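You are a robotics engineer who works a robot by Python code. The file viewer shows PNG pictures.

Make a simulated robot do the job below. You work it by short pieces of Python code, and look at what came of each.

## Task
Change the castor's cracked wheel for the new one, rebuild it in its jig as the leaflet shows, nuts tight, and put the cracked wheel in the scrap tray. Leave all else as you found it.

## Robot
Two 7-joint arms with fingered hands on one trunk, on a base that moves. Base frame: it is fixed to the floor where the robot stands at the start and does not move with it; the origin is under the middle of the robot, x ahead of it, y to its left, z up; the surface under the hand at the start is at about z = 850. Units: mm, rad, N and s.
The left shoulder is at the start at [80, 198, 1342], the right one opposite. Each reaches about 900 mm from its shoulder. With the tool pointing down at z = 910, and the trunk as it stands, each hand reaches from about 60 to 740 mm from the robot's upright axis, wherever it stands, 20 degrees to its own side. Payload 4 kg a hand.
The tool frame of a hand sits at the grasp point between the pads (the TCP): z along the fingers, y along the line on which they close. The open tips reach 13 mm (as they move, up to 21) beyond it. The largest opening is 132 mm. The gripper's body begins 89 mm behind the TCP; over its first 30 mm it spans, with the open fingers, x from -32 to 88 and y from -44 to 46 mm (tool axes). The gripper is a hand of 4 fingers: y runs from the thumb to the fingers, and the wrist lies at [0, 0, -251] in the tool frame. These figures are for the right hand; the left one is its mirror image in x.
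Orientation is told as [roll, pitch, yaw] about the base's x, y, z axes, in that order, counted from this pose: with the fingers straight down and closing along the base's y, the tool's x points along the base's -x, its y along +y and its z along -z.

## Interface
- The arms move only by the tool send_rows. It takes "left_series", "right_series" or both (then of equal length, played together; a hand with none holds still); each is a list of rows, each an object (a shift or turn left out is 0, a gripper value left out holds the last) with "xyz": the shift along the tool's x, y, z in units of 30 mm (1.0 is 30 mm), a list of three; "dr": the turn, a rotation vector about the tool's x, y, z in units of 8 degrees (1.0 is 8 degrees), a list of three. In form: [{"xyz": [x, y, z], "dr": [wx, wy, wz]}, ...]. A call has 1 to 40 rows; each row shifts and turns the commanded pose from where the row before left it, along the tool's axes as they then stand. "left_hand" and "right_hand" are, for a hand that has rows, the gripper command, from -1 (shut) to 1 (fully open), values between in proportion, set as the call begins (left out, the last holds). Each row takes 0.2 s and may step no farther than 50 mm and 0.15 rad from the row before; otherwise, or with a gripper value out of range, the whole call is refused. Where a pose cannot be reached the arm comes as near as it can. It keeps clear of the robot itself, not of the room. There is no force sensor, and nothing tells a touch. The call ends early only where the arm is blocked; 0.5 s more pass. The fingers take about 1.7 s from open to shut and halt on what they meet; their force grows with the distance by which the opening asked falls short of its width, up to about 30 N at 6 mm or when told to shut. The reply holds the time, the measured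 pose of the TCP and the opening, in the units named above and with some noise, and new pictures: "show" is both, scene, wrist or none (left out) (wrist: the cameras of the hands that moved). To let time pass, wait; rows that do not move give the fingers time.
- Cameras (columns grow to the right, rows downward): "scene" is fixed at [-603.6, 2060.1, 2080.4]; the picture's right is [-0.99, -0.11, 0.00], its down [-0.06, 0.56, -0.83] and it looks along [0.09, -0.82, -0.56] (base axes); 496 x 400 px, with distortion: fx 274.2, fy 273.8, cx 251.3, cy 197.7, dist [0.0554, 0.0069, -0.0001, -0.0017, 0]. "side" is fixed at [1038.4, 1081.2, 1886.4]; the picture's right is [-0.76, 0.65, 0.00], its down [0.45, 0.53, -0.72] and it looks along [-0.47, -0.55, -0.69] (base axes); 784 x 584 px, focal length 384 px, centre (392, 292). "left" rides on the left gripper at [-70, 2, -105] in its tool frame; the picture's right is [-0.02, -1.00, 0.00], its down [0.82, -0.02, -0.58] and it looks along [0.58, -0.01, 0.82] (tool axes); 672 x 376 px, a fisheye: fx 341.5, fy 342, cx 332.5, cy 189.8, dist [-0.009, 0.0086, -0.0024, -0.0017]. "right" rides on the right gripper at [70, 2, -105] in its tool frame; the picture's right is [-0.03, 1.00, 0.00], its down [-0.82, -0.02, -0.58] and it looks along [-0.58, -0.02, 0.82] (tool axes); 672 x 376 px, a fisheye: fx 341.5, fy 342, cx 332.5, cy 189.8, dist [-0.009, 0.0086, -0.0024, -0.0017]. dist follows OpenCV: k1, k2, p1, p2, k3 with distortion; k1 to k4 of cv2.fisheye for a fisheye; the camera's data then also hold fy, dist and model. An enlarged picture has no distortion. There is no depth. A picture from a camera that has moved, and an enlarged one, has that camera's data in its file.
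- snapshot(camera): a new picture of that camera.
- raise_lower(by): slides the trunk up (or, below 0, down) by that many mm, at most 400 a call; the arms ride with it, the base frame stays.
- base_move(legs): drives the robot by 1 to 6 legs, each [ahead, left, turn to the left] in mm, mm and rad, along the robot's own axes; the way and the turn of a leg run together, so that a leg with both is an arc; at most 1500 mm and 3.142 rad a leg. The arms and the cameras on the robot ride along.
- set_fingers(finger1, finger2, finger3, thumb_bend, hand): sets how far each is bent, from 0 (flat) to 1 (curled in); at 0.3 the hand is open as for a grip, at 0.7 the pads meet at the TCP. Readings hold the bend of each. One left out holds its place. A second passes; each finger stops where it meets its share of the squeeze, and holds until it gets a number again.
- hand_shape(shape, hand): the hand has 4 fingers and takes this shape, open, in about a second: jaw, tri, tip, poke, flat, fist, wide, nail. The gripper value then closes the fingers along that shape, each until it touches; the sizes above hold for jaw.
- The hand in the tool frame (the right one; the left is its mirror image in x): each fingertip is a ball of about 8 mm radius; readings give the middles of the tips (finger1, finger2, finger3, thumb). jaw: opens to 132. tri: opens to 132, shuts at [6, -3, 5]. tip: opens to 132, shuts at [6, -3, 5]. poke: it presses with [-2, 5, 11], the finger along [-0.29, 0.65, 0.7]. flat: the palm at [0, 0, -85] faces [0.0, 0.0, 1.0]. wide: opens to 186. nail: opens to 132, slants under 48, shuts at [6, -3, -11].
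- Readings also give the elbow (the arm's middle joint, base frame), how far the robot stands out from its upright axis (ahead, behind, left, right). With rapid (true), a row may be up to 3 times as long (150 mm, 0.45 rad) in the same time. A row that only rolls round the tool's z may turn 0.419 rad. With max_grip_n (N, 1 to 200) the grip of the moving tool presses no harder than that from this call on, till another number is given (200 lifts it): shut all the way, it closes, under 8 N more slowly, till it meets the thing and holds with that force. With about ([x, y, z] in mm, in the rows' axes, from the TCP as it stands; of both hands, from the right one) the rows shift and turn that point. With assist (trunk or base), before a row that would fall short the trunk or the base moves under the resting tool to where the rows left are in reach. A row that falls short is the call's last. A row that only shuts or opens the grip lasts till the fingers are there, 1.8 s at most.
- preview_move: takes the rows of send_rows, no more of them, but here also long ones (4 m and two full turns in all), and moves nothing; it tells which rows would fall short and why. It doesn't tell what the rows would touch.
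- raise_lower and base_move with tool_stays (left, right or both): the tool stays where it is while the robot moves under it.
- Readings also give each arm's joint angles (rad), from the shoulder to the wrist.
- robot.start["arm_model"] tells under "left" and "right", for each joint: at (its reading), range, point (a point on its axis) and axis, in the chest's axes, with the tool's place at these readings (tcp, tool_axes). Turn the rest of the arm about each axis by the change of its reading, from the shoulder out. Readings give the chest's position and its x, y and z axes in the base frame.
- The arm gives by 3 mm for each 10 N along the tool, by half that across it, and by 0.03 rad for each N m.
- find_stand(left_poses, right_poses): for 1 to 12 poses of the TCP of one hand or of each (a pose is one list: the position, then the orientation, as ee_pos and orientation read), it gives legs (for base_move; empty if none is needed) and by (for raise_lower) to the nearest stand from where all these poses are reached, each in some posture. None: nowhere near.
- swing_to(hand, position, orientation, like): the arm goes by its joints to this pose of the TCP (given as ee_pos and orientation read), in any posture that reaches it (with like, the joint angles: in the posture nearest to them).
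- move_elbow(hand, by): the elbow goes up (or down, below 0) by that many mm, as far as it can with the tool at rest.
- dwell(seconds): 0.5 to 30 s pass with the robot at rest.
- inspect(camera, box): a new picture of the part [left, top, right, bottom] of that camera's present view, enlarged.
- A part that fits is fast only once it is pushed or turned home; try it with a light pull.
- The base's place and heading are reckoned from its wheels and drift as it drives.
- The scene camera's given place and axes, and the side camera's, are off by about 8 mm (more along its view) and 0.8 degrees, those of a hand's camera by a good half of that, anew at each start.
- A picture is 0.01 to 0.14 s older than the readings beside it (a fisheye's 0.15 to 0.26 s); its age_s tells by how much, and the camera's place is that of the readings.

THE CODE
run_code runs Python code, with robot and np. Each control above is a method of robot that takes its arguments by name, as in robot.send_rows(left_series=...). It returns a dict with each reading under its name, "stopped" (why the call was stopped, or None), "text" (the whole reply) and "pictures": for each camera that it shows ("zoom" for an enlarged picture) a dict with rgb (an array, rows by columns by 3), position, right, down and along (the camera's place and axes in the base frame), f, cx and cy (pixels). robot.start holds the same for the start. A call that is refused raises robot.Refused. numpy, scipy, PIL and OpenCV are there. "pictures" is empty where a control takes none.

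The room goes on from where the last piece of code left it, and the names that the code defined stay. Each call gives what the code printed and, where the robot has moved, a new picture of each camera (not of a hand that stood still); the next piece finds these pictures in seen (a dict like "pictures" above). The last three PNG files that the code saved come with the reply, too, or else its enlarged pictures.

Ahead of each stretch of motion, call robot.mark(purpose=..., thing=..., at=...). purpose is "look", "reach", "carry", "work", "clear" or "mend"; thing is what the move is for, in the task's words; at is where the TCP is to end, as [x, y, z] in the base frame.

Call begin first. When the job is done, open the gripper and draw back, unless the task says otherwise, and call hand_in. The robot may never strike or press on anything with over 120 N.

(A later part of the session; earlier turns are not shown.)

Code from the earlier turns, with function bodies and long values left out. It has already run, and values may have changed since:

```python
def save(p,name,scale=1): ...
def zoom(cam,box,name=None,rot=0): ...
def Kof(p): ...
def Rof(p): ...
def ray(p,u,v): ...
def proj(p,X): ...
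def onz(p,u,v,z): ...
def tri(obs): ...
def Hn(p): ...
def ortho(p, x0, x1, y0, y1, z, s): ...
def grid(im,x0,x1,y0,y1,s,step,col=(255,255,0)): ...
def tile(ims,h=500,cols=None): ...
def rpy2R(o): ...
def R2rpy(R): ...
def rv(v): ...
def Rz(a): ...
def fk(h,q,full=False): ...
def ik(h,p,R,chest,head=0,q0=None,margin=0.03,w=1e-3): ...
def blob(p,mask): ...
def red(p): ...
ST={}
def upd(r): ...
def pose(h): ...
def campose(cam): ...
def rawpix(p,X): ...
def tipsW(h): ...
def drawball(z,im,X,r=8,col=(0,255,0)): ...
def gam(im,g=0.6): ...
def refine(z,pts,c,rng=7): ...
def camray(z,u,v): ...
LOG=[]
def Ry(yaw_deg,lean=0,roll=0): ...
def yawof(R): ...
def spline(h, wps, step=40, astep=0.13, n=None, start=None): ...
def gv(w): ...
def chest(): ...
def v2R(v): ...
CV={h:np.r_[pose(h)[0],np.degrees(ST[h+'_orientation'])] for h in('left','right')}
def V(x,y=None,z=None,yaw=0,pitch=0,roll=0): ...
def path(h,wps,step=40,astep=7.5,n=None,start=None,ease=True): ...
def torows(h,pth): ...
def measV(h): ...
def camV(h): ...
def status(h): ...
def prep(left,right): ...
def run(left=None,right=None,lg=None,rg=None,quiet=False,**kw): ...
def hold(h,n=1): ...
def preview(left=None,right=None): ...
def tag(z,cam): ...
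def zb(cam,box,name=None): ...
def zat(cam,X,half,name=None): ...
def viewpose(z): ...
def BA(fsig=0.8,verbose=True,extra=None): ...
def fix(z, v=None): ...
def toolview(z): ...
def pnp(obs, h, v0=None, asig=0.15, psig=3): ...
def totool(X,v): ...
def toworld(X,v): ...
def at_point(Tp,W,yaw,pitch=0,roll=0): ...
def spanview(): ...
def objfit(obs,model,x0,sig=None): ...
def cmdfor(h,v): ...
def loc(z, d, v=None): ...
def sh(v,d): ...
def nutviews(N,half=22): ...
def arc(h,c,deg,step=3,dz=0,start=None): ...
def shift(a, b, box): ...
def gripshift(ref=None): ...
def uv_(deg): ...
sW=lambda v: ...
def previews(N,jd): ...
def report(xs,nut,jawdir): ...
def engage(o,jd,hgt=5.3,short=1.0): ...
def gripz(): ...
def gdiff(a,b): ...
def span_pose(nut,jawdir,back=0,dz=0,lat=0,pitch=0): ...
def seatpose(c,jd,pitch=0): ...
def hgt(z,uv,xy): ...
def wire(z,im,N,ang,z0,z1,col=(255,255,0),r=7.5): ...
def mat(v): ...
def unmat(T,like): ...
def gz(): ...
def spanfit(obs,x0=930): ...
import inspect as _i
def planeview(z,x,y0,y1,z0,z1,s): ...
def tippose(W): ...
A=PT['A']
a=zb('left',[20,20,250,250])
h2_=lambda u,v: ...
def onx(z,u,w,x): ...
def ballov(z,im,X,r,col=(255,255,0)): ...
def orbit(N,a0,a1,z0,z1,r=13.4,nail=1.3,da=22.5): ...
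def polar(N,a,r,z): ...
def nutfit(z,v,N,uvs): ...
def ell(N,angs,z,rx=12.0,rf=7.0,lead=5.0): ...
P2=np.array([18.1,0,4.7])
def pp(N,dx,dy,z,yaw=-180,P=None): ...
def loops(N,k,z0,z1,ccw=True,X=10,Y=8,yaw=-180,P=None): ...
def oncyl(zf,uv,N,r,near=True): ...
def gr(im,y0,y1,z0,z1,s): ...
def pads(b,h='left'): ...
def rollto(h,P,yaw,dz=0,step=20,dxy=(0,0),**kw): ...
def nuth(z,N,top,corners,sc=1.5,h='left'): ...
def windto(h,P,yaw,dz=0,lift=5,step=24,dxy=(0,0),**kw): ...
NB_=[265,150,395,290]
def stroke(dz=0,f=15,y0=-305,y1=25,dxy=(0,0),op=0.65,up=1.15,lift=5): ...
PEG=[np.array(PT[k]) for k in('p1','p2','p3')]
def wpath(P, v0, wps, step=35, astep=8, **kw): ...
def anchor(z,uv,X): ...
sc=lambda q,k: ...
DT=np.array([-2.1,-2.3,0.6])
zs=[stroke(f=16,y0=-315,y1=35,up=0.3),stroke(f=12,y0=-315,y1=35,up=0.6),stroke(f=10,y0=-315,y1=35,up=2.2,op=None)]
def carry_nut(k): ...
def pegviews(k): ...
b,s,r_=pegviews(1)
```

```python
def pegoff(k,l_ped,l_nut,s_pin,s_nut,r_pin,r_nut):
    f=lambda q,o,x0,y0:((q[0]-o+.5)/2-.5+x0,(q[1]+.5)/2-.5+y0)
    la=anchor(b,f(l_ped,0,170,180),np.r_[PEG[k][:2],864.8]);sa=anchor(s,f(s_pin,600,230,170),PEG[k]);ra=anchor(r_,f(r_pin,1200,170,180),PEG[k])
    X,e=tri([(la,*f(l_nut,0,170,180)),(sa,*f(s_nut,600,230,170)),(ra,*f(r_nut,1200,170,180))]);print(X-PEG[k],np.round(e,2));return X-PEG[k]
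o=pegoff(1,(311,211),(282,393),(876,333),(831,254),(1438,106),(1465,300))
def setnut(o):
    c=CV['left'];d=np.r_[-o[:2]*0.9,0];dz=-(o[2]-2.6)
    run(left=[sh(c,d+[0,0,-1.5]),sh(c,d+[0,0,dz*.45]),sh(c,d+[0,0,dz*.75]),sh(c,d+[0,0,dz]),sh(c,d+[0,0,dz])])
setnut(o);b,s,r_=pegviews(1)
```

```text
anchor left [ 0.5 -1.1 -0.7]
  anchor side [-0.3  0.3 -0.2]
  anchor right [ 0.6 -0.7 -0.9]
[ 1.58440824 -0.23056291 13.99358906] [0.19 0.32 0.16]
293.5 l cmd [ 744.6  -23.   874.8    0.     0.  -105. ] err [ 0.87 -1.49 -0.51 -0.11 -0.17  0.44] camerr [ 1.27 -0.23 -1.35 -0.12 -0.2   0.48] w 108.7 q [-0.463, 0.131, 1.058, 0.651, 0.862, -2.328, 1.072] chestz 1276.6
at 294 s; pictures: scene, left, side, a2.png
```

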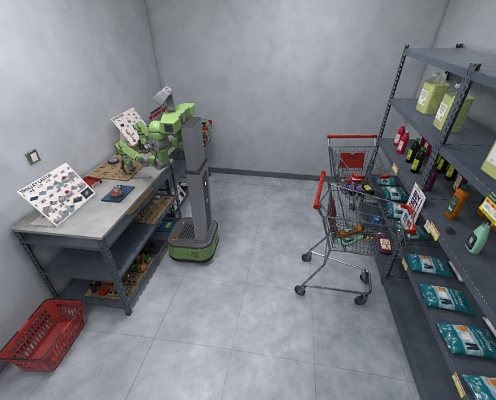

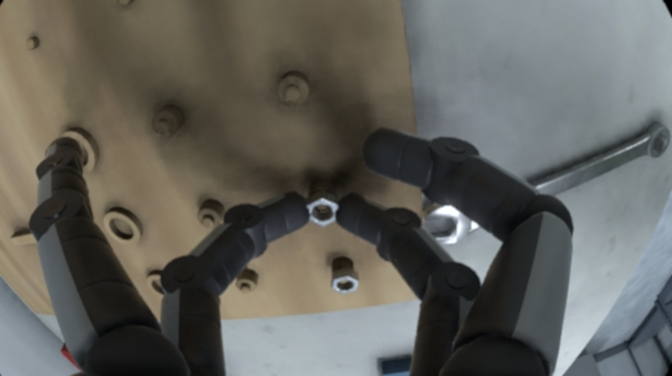

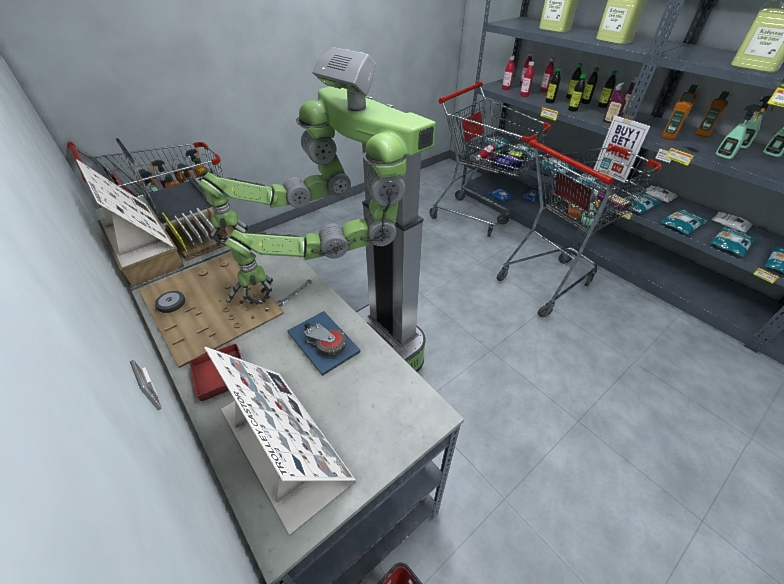

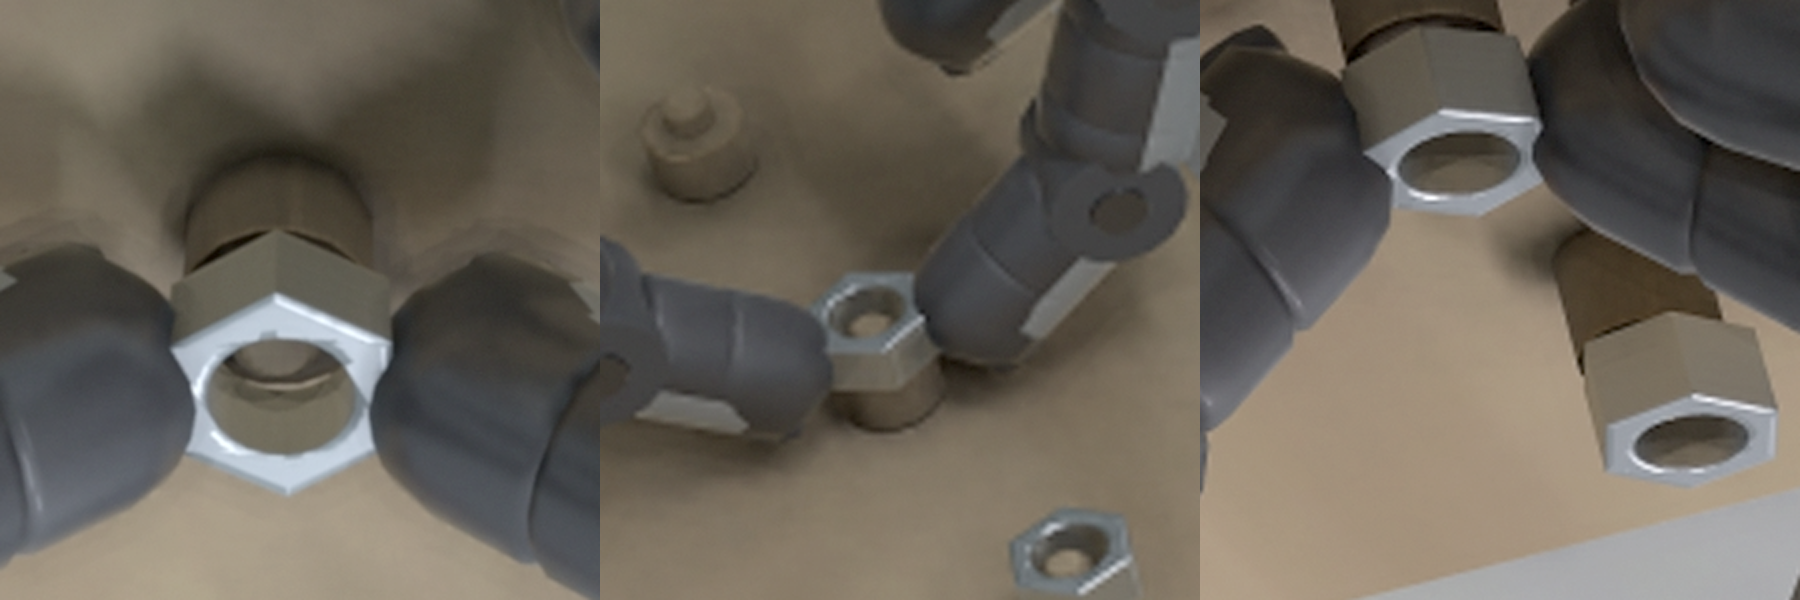

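```python
robot.mark(purpose='clear',thing='nut',at=list(CV['left'][:3]))
pads(0.645)
DT=np.array([-1.5,-2.0,0.4]);c=CV['left']
Wc=np.r_[A[:2],917.0]-DT
p=[sh(c,[0,0,6]),sh(c,[0,0,20])]
p+=wpath(P2,p[-1],[V(740,70,930,-150),V(690,270,945,-275),V(*(Wc+[0,0,12]),-312)],step=40,astep=20)
p+=[at_point(P2,Wc+[0,0,5],-312),at_point(P2,Wc,-312),at_point(P2,Wc,-312)]
robot.mark(purpose='reach',thing='nut',at=list(p[-1][:3]))
run(left=p,rapid=True,max_grip_n=30)
b2=zb('left',NB_);save(gam(b2['rgb'],.7),'a1.png')
```

```text
294.8 pads [[17.2, 17.3, 5.4], [17.6, -18.6, 5.1]]
299.2 l cmd [ 680.1  354.9  921.3    0.     0.  -312. ] err [-1.69 -2.82  0.5   0.11  0.23  0.41] camerr [ 0.52 -2.2  -1.5   0.05  0.09  0.47] w 108.6 q [0.389, -0.265, 1.316, 1.007, 1.297, -2.861, -2.958] chestz 1277.4
at 299 s; pictures: scene, left, side, a1.png
```

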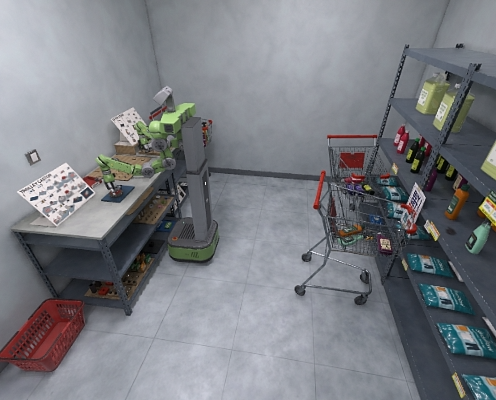

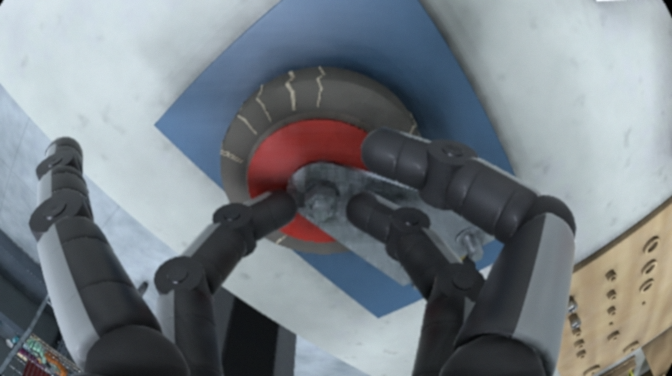

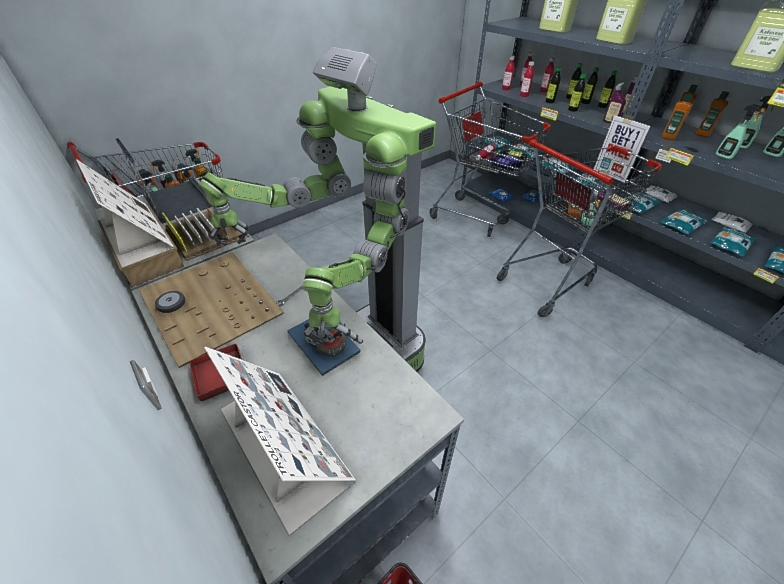

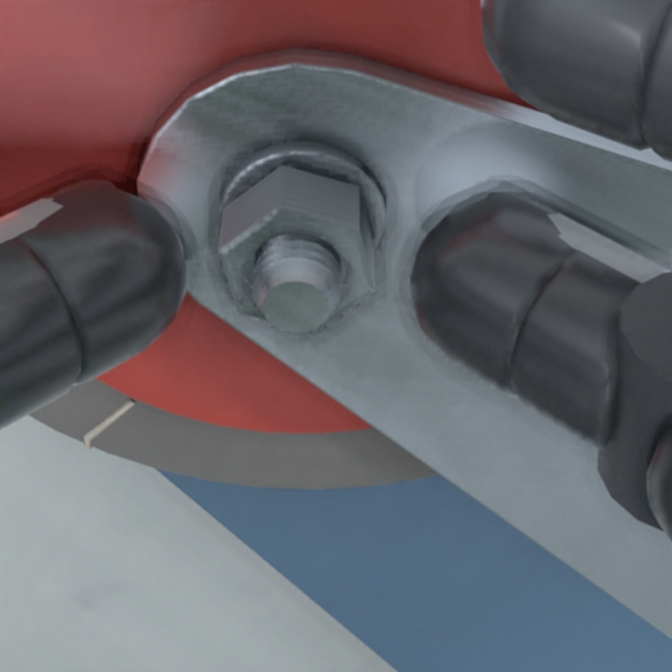

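```python
robot.mark(purpose='work',thing='nut',at=list(CV['left'][:3]))
pads(0.75);b1=zb('left',NB_);rollto('left',P2,-222,step=15);b3=zb('left',NB_)
save(tile([gam(z['rgb'],.7)[60:420,120:480] for z in(b2,b1,b3)],640),'a1.png')
```

```text
300.1 pads [[17.6, 10.1, 2.4], [18.5, -9.3, 2.2]]
302.1 yaw -222 err [-0.5 -4.4  3.4 -0.3  0.5  0.1] tips [[18.3, 9.0, 2.9], [16.9, -10.3, 2.4]] q7 -1.616
at 302 s; pictures: scene, left, side, a1.png
```

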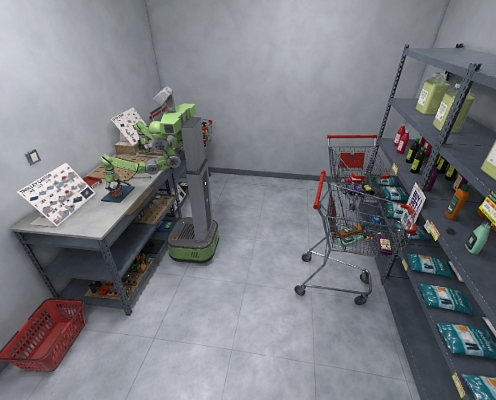

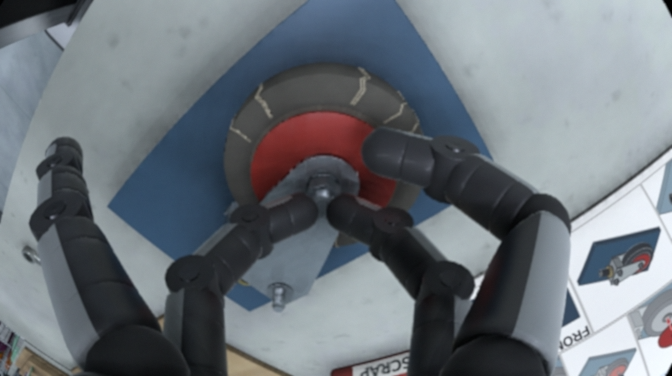

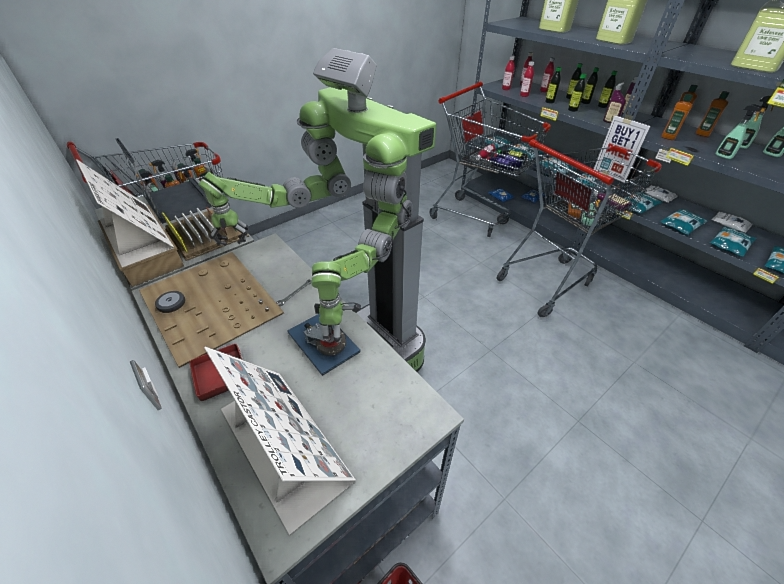

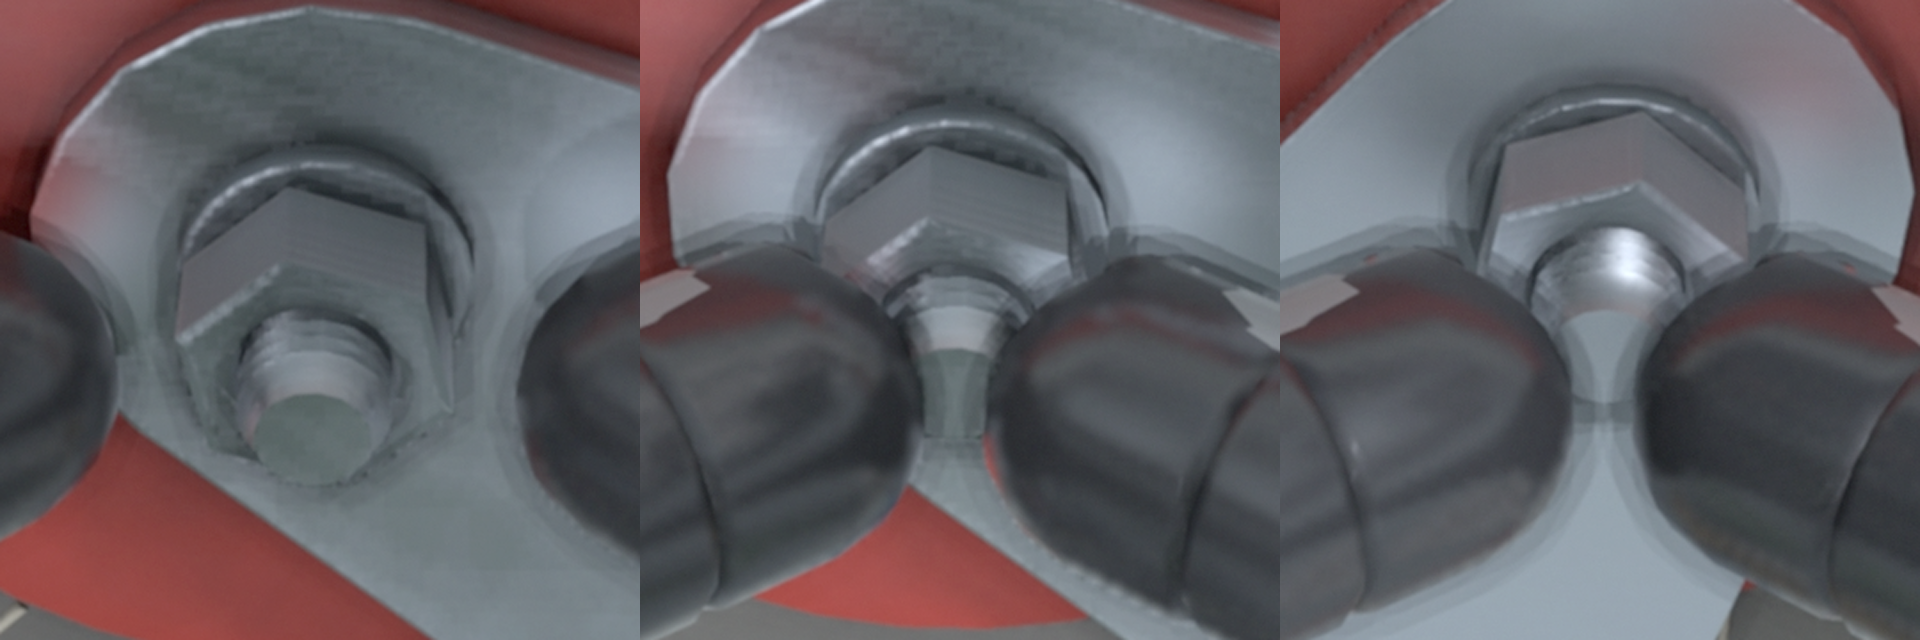

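```python
pads(0.645);b4=zb('left',NB_)
k=640/360;g=lambda u,v:(u/k+120,v/k+60)
nuth(b2,A,g(315,440),[g(282,263),g(290,187),g(426,292)],sc=1)
save(gam(b4['rgb'],.7),'a1.png',1.5)
```

```text
303.2 pads [[17.9, 17.7, 4.8], [17.4, -17.4, 5.0]]
 bolt seen off by [-0.3 -0.4  0. ] [(np.float64(915.04), np.float64(62.5)), (np.float64(908.39), np.float64(61.3)), (np.float64(914.39), np.float64(1.8))]
at 303 s; pictures: scene, left, side, a1.png
```

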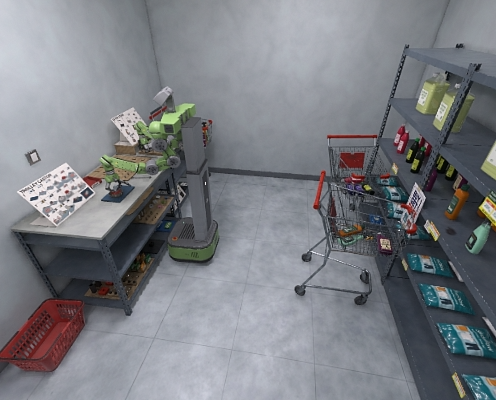

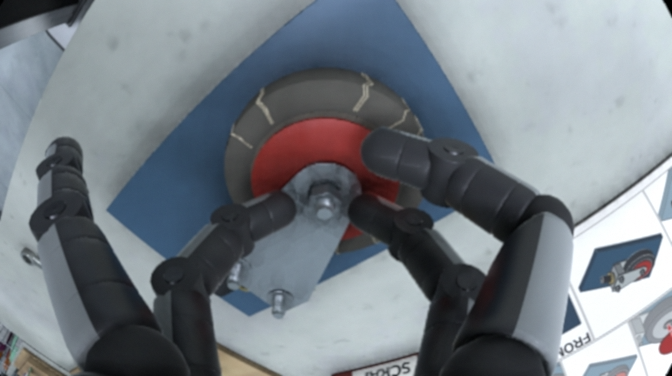

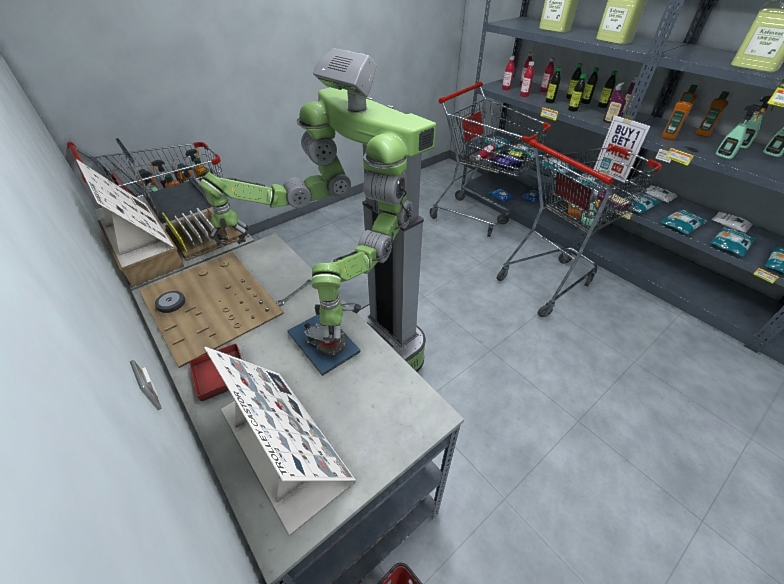

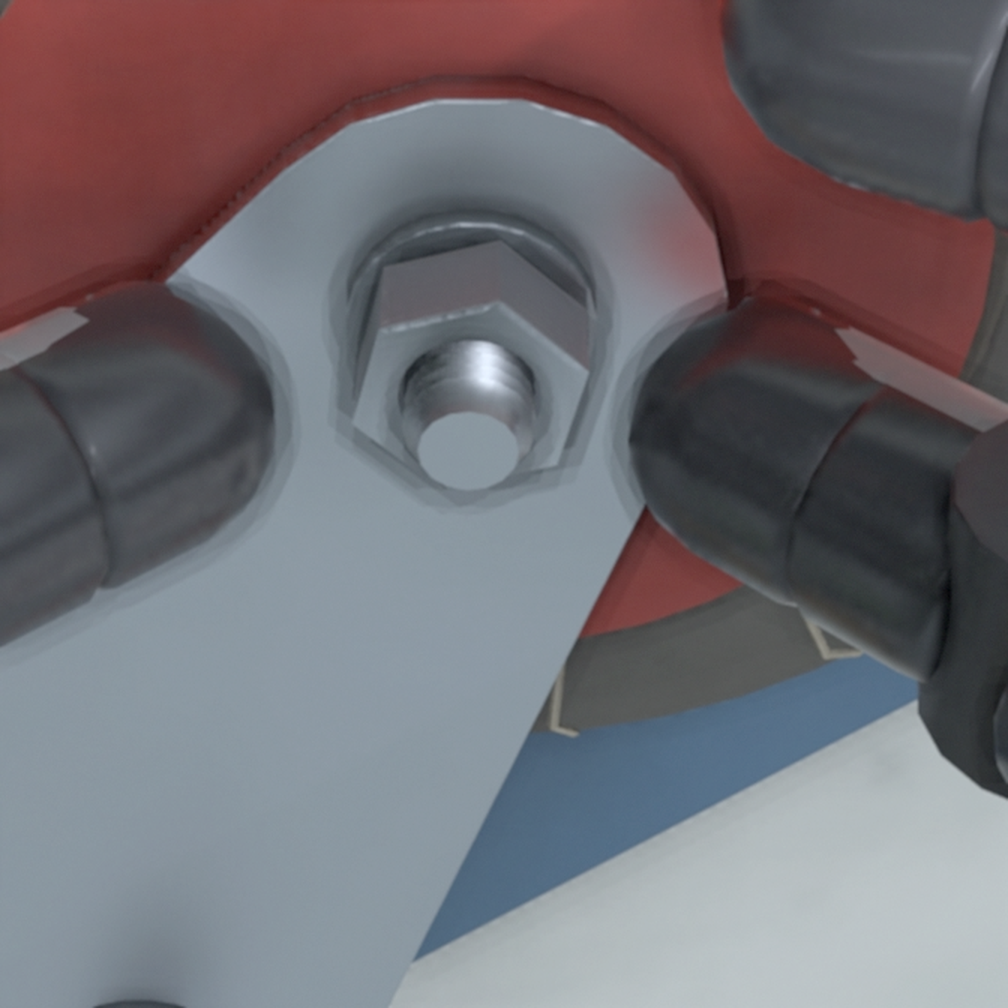

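```python
nuth(b4,A,(468,450),[(497,305),(501,241),(380,327),(383,265)],sc=1.5)
sp=zat('side',[620,40,855],110);save(gam(sp['rgb'],.7),'a1.png',2)
```

```text
bolt seen off by [0.6 1.3 0. ] [(np.float64(915.51), np.float64(126.5)), (np.float64(908.78), np.float64(125.2)), (np.float64(915.03), np.float64(-175.4)), (np.float64(908.32), np.float64(-173.5))]
at 303 s; pictures: a1.png
```

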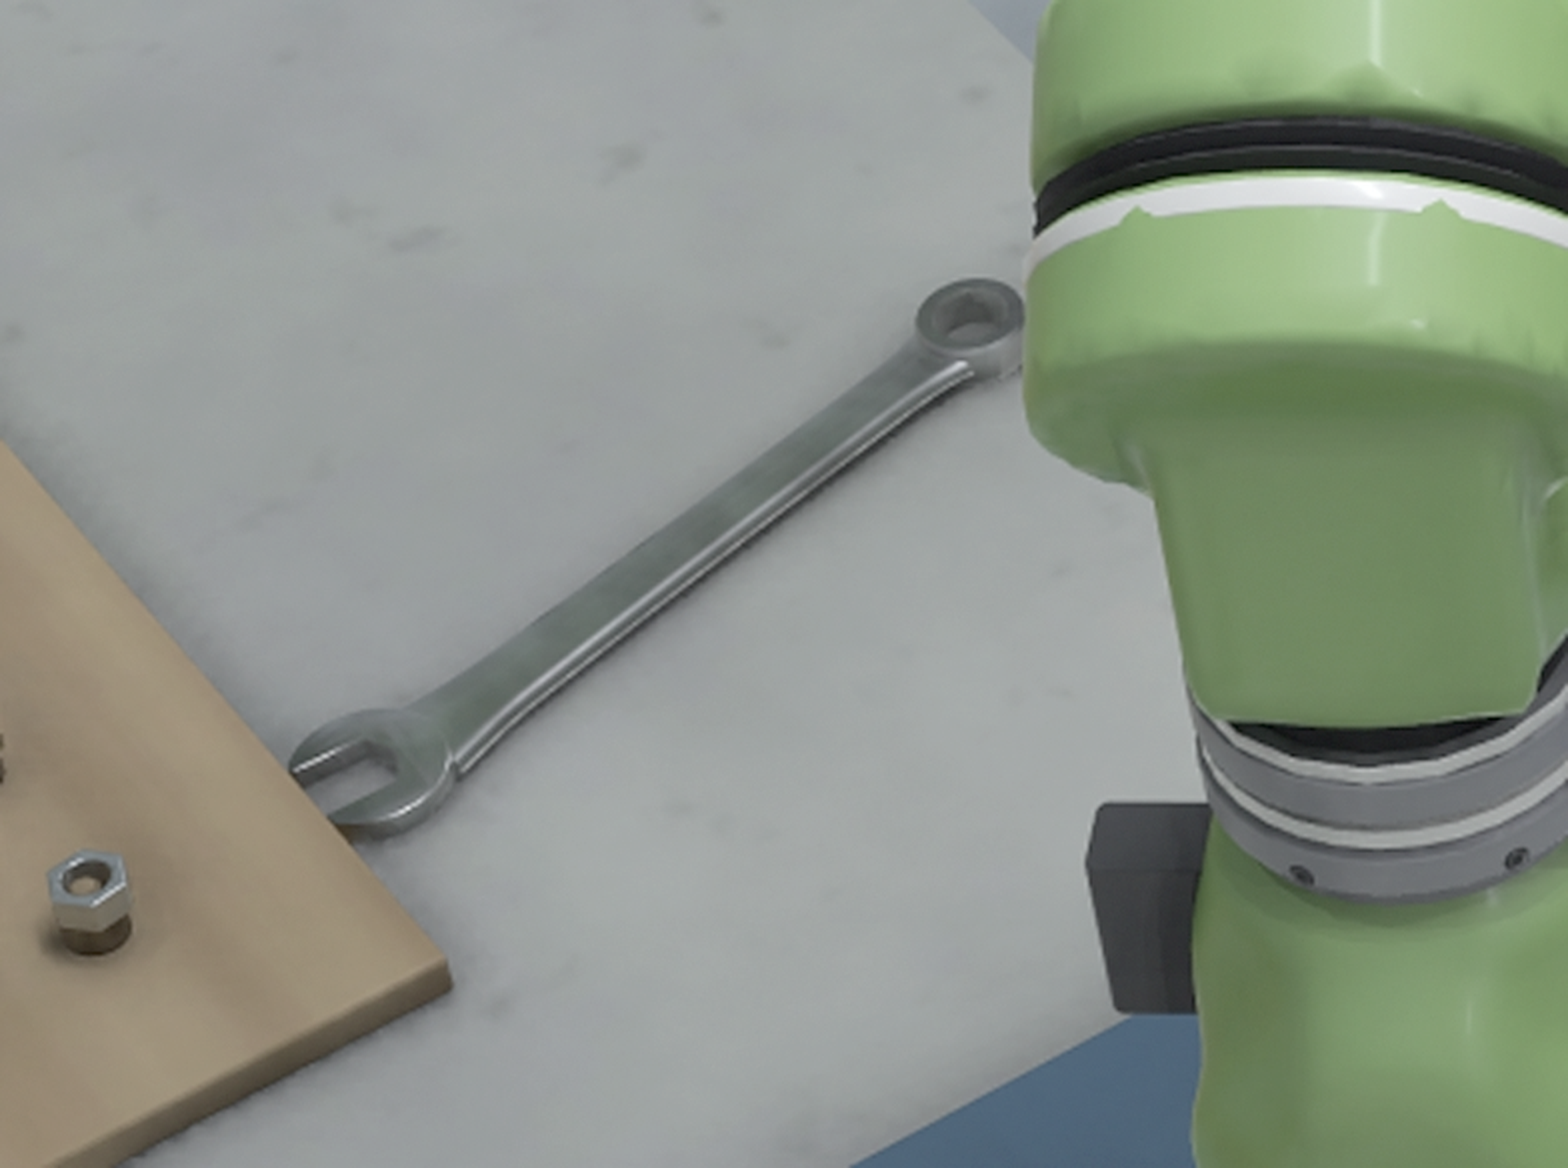

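```python
spf=fix(sp)
R0=onz(spf,*h2_(970,314),859);H0=onz(spf,*h2_(430,742),857.3);m1=onz(spf,*h2_(900,385),856.6);m2=onz(spf,*h2_(480,697),856.6)
th=np.degrees(np.arctan2(*(m2-m1)[1::-1]));print(R0,H0,m1,m2,th)
g=V(*(np.r_[R0[:2],0]+18*uv_(th)+[0.5,1.5,868]),th-180)
c=CV['left']
p=[sh(c,[0,0,8])]+path('left',[V(645,330,950,-218),V(600,170,935,-195),sh(g,[2,12,14]),g],step=38,astep=6,start=sh(c,[0,0,8]))
preview(left=p)
robot.mark(purpose='reach',thing='spanner',at=list(g[:3]))
run(left=p+[g,g],lg=gv(34),max_grip_n=6)
print(ST['left_shape'],ST['left_fingertips'])
a=zb('left',[200,50,450,376]);s=zat('side',R0+[30,0,10],60)
save(gam(a['rgb'],.7),'a1.png',2);save(gam(s['rgb'],.7),'a2.png')
```

```text
[547.20196647   2.65987227 859.        ] [682.75462613  36.10088973 857.3       ] [566.94627796   8.71373206 856.6       ] [669.80330934  31.04956157 856.6       ] 12.251797409700893
Traceback (most recent call last):
  File "code128", line 7, in <module>
    preview(left=p)
    ~~~~~~~^^^^^^^^
  File "code18", line 52, in preview
    def preview(left=None,right=None): print(robot.preview_move(**prep(left,right)[1])['text'])
                                                                  ~~~~^^^^^^^^^^^^
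  File "code18", line 36, in prep
    return paths,{h+'_series':torows(h,p) for h,p in paths.items()}
                              ~~~~~~^^^^^
  File "code18", line 22, in torows
    rows.append({'xyz':(R.T@(p1-p)/30).round(6).tolist(),'dr':(Rot.from_matrix(R.T@R1).as_rotvec()/np.radians(8)).round(6).tolist()});p,R=p1,R1
                                                               ~~~~~~~~~~~~~~~^^^^^^^^
ValueError: Expected `matrix` to have shape (3, 3) or (N, 3, 3), got ()
at 303 s; pictures: none, as the robot has not moved
```

```python
RING=R0.copy();R0=np.diag([-1.,1,-1])
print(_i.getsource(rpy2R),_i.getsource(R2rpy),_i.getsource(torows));print(status('left'))
preview(left=p)
```

```text
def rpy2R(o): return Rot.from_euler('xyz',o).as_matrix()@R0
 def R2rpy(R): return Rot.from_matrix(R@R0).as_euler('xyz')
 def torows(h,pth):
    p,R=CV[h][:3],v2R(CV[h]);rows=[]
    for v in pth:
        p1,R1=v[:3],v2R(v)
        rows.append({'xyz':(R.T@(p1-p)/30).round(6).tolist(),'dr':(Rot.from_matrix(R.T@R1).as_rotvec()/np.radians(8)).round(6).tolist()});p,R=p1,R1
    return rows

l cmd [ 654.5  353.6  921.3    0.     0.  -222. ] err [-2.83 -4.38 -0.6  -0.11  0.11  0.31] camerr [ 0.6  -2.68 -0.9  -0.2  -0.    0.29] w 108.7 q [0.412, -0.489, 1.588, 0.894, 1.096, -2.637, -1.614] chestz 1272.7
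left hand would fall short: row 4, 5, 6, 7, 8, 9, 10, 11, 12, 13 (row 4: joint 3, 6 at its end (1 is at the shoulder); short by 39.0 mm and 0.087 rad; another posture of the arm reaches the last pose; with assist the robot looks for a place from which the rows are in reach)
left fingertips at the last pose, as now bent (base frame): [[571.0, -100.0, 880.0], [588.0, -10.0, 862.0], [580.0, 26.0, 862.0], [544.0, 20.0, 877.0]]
at 303 s; pictures: scene, side
```

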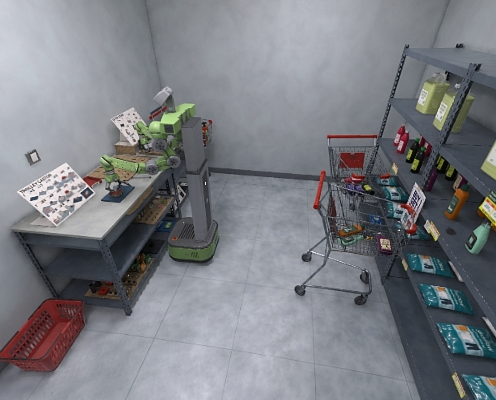

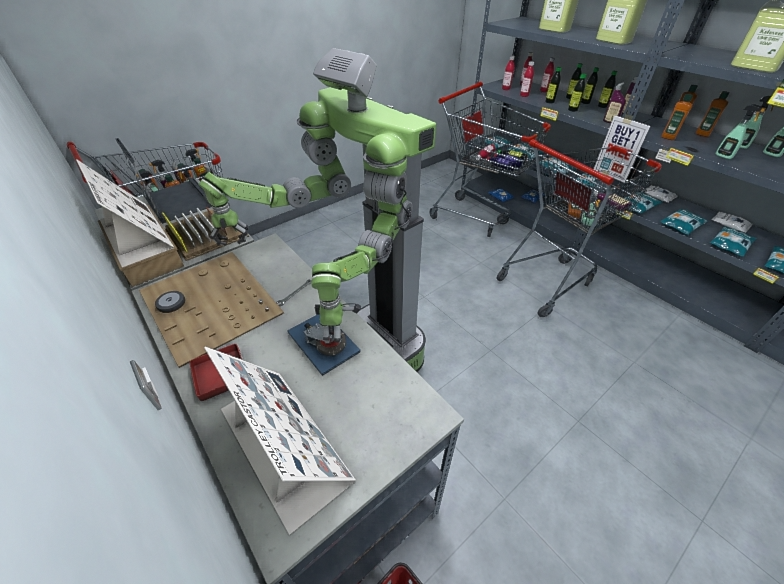

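```python
def reach(h,v,cz,q0=None,cx=222):
    q,e=ik(h,v[:3],v2R(v),np.array([cx,2,cz]),q0=ST[h+'_joint angles'] if q0 is None else q0);return round(e,1),q.round(2)
for cz in(1272,1300,1330,1360):
    print(cz)
    for v in(V(565,8,848,-168),V(600,170,935,-195),V(541,295,905,-160),V(610,219,905,-115),V(565,425,905,-220),V(660,472,905,-270),V(751,-59,875,-105)):
        print('  L',v[:3],*reach('left',v,cz))
    for v in(V(565,8,848,12),V(541,295,905,20),V(610,219,905,65),V(700,-300,955,60)):
        print('  R',v[:3],*reach('right',v,cz))
```

```text
1272
  L [565.   8. 848.] 0.0 [-0.62 -0.83  1.63  0.99  0.81 -2.25  0.07]
  L [600. 170. 935.] 6.9 [-0.09 -0.87  1.63  1.31  1.27 -2.83 -0.47]
  L [541. 295. 905.] 0.0 [ 0.38 -1.1   1.63  1.45  1.07 -2.6  -0.53]
  L [610. 219. 905.] 0.0 [ 0.07 -0.85  1.63  1.2   1.08 -2.62  0.58]
  L [565. 425. 905.] 0.0 [ 0.71 -0.62  1.53  1.09  1.12 -2.67 -1.85]
  L [660. 472. 905.] 0.0 [ 0.65 -0.01  1.08  0.96  1.18 -2.73 -2.61]
  L [751. -59. 875.] 0.0 [-0.52  0.25  1.18  0.27  0.72 -2.1   0.97]
  R [565.   8. 848.] 0.0 [-0.66 -0.4   0.92  1.53  1.87  2.83  0.75]
  R [541. 295. 905.] 0.0 [-1.11  0.5   0.64  0.77  2.19  2.46  1.38]
  R [610. 219. 905.] 0.0 [-0.93  0.31  0.87  0.75  2.15  2.51  0.38]
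  R [ 700. -300.  955.] 0.0 [ 0.25 -0.29  1.62  0.69  1.97  2.72 -0.9 ]
1300
  L [565.   8. 848.] 0.0 [-0.62 -0.83  1.6   0.93  0.73 -2.12 -0.01]
  L [600. 170. 935.] 0.0 [-0.09 -0.89  1.63  1.25  1.1  -2.64 -0.64]
  L [541. 295. 905.] 0.0 [ 0.38 -1.1   1.58  1.41  0.94 -2.44 -0.66]
  L [610. 219. 905.] 0.0 [ 0.07 -0.88  1.63  1.14  0.93 -2.42  0.42]
  L [565. 425. 905.] 0.0 [ 0.71 -0.59  1.41  1.14  1.04 -2.57 -1.93]
  L [660. 472. 905.] 0.0 [ 0.65 -0.02  1.03  0.96  1.04 -2.57 -2.75]
  L [751. -59. 875.] 0.0 [-0.52  0.25  1.1   0.3   0.68 -2.03  0.94]
  R [565.   8. 848.] 0.0 [-0.66 -0.43  0.92  1.47  2.1   2.57  0.98]
  R [541. 295. 905.] 0.0 [-1.11  0.48  0.64  0.72  2.28  2.33  1.48]
  R [610. 219. 905.] 0.0 [-0.93  0.3   0.84  0.73  2.25  2.38  0.47]
  R [ 700. -300.  955.] 0.0 [ 0.25 -0.29  1.5   0.78  2.04  2.65 -0.83]
1330
  L [565.   8. 848.] 0.0 [-0.62 -0.78  1.51  0.93  0.68 -2.03 -0.06]
  L [600. 170. 935.] 0.0 [-0.09 -0.93  1.63  1.19  0.93 -2.42 -0.81]
  L [541. 295. 905.] 0.0 [ 0.38 -1.03  1.45  1.44  0.88 -2.36 -0.72]
  L [610. 219. 905.] 0.0 [ 0.07 -0.91  1.63  1.07  0.81 -2.25  0.3 ]
  L [565. 425. 905.] 0.0 [ 0.71 -0.57  1.32  1.16  0.95 -2.45 -2.03]
  L [660. 472. 905.] 0.0 [ 0.65 -0.03  0.98  0.94  0.93 -2.43 -2.86]
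  L [751. -59. 875.] 0.0 [-0.52  0.26  1.01  0.33  0.64 -1.95  0.89]
  R [565.   8. 848.] 0.0 [-0.66 -0.48  0.96  1.37  2.27  2.35  1.14]
  R [541. 295. 905.] 0.0 [-1.11  0.47  0.61  0.68  2.37  2.2   1.56]
  R [610. 219. 905.] 0.0 [-0.93  0.29  0.81  0.7   2.34  2.25  0.56]
  R [ 700. -300.  955.] 0.0 [ 0.25 -0.29  1.4   0.84  2.12  2.55 -0.75]
1360
  L [565.   8. 848.] 0.0 [-0.62 -0.73  1.42  0.91  0.64 -1.94 -0.11]
  L [600. 170. 935.] 0.0 [-0.09 -0.91  1.55  1.17  0.84 -2.3  -0.9 ]
  L [541. 295. 905.] 0.0 [ 0.38 -1.04  1.44  1.35  0.77 -2.19 -0.83]
  L [610. 219. 905.] 0.0 [ 0.07 -0.91  1.63  0.98  0.71 -2.09  0.21]
  L [565. 425. 905.] 0.0 [ 0.71 -0.56  1.24  1.15  0.86 -2.32 -2.12]
  L [660. 472. 905.] 0.0 [ 0.65 -0.02  0.9   0.95  0.85 -2.31 -2.94]
  L [751. -59. 875.] 0.0 [-0.52  0.28  0.91  0.35  0.6  -1.87  0.85]
  R [565.   8. 848.] 0.0 [-0.66 -0.49  0.97  1.28  2.37  2.19  1.25]
  R [541. 295. 905.] 0.0 [-1.11  0.48  0.57  0.63  2.44  2.07  1.63]
  R [610. 219. 905.] 0.0 [-0.93  0.29  0.76  0.66  2.41  2.13  0.63]
  R [ 700. -300.  955.] 0.0 [ 0.25 -0.29  1.31  0.87  2.2   2.44 -0.67]
at 303 s; pictures: none, as the robot has not moved
```

```python
g=V(*(np.r_[RING[:2],0]+18*uv_(th)+[0.5,1.5,868]),th-180)
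robot.mark(purpose='reach',thing='spanner',at=list(g[:3]))
def trunk(by,**kw):
    z0=ST['chest position'][2];r=upd(robot.raise_lower(by=by,**kw));LOG.append(r['text'])
    for h in CV:
        if kw.get('tool_stays') not in(h,'both'): CV[h][2]+=by
        print(ST['time_s'],status(h))
    print('moved',ST['chest position'][2]-z0,r['stopped'])
trunk(35)
p=path('left',[V(640,290,950,-214),V(600,150,920,-193),sh(g,[2,14,14]),g],step=38,astep=6)
t=robot.preview_move(**prep(p,None)[1])['text'];print(t)
if t.startswith('every row'):
    run(left=p+[g,g],lg=gv(34),max_grip_n=6)
    print(ST['left_shape'],ST['left_fingertips'])
    a=zb('left',[200,50,450,376]);s=zat('side',RING+[30,0,10],60)
    save(gam(a['rgb'],.7),'a1.png',2);save(gam(s['rgb'],.7),'a2.png')
```

```text
304.3 l cmd [ 654.5  353.6  956.3    0.     0.  -222. ] err [-0.73 -3.38 -0.9  -0.11  0.11  0.31] camerr [ 0.36 -2.62  0.15 -0.15  0.03  0.37] w 108.7 q [0.412, -0.482, 1.574, 0.909, 1.114, -2.656, -1.597] chestz 1307.8
304.3 r cmd [ 700. -300.  990.    0.    0.   60.] err [-1.6   2.    1.5  -0.06 -0.23  0.22] camerr [ 0.09  1.47  2.69 -0.09 -0.23  0.1 ] w 38.8 q [0.251, -0.325, 1.651, 0.695, 1.988, 2.712, -0.888] chestz 1307.8
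moved 35.09999999999991 None
left hand would fall short: row 3 (row 3: the arm would meet the robot's body; short by 6.0 mm and 0.017 rad; another posture of the arm reaches the last pose; with assist the robot looks for a place from which the rows are in reach)
left fingertips at the last pose, as now bent (base frame): [[570.0, -100.0, 880.0], [587.0, -9.0, 862.0], [579.0, 26.0, 862.0], [543.0, 20.0, 877.0]]
at 304 s; pictures: scene, right, left, side
```

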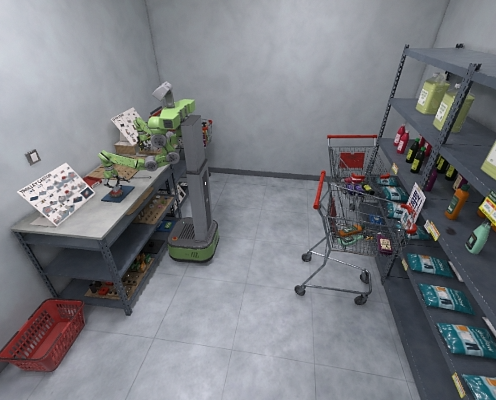

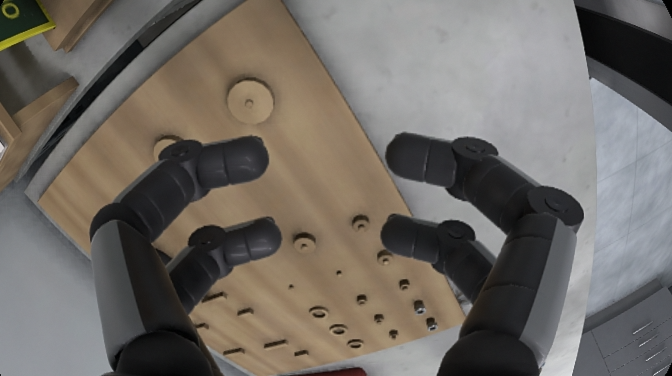

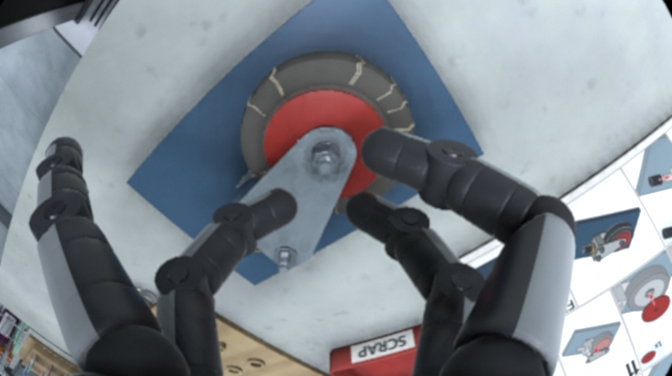

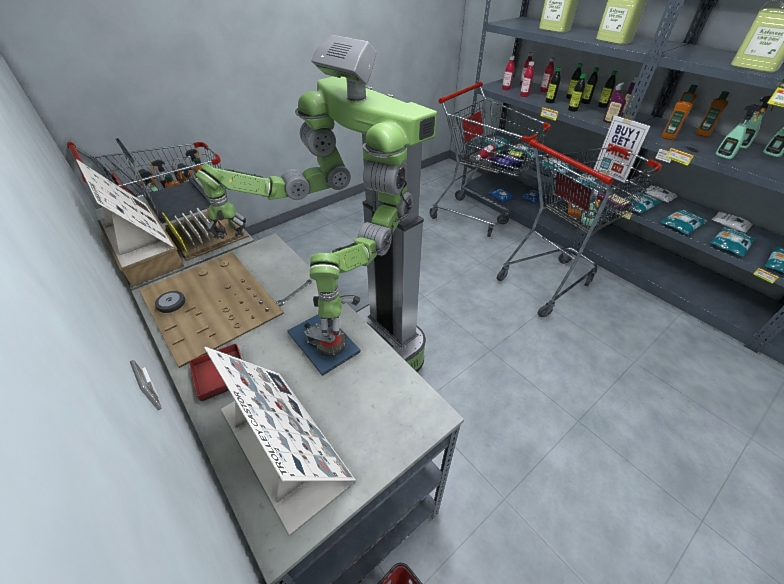

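```python
def pv(left=None,right=None):
    t=robot.preview_move(**prep(left,right)[1])['text'];t='\n'.join(l for l in t.split('\n') if 'fingertips' not in l);print(t[:330]);return t.startswith('every row')
for mid in([V(665,270,950,-212),V(650,130,920,-192)],[V(690,260,950,-212),V(670,110,915,-190)]):
    p=path('left',mid+[sh(g,[10,10,12]),g],step=38,astep=6);pv(p)
    g2=sh(g,[0,0,-20])
    for tail in([V(600,120,915,-165),V(541,295,908,-160),V(580,238,908,-130)],[V(640,120,930,-165),V(620,330,950,-200),V(565,425,908,-220),V(541,385,908,-200)]):
        q=p+[g2]+path('left',tail,step=45,start=g2);pv(q)
```

```text
every row is in reach
left hand would fall short: row 21, 22, 23 (row 21: the arm would meet the robot's body; short by 19.0 mm and 0.0 rad; the last pose is in reach with the trunk moved by 50.0 mm; with assist the robot looks for a place from which the rows are in reach)
every row is in reach
every row is in reach
left hand would fall short: row 21, 22, 23 (row 21: the arm would meet the robot's body; short by 19.0 mm and 0.0 rad; the last pose is in reach with the trunk moved by 50.0 mm; with assist the robot looks for a place from which the rows are in reach)
every row is in reach
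at 304 s; pictures: scene, side
```

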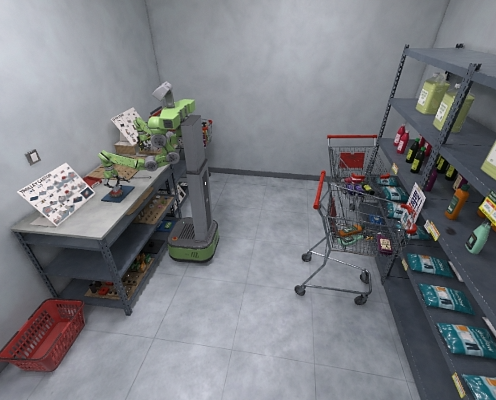

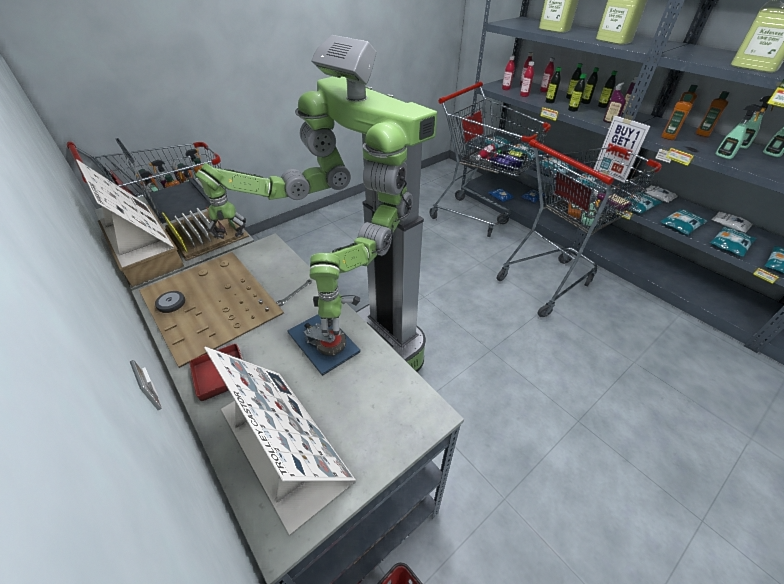

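```python
p=path('left',[V(665,270,950,-212),V(650,130,920,-192),sh(g,[10,10,12]),g],step=38,astep=6)
run(left=p+[g,g],lg=gv(34),max_grip_n=6)
print(ST['left_shape'],ST['left_fingertips'])
a=zb('left',[200,50,450,376]);s=zat('side',RING+[30,0,10],60)
save(gam(a['rgb'],.7),'a1.png',2);save(gam(s['rgb'],.7),'a2.png')
```

```text
307.4 l cmd [ 565.3    8.   868.     0.     0.  -167.7] err [ 1.61 -3.08 -1.4  -0.11 -0.06  0.33] camerr [ 1.33 -2.08 -3.66 -0.17 -0.22  0.32] w 33.1 q [-0.63, -0.843, 1.642, 0.939, 0.754, -2.162, 0.035] chestz 1305.1
nail [[-18.0, 24.7, -10.9], [17.2, 25.3, -11.5], [18.4, -25.1, -10.6], [-18.2, -26.0, -11.3]]
at 307 s; pictures: scene, left, side, a1.png, a2.png
```

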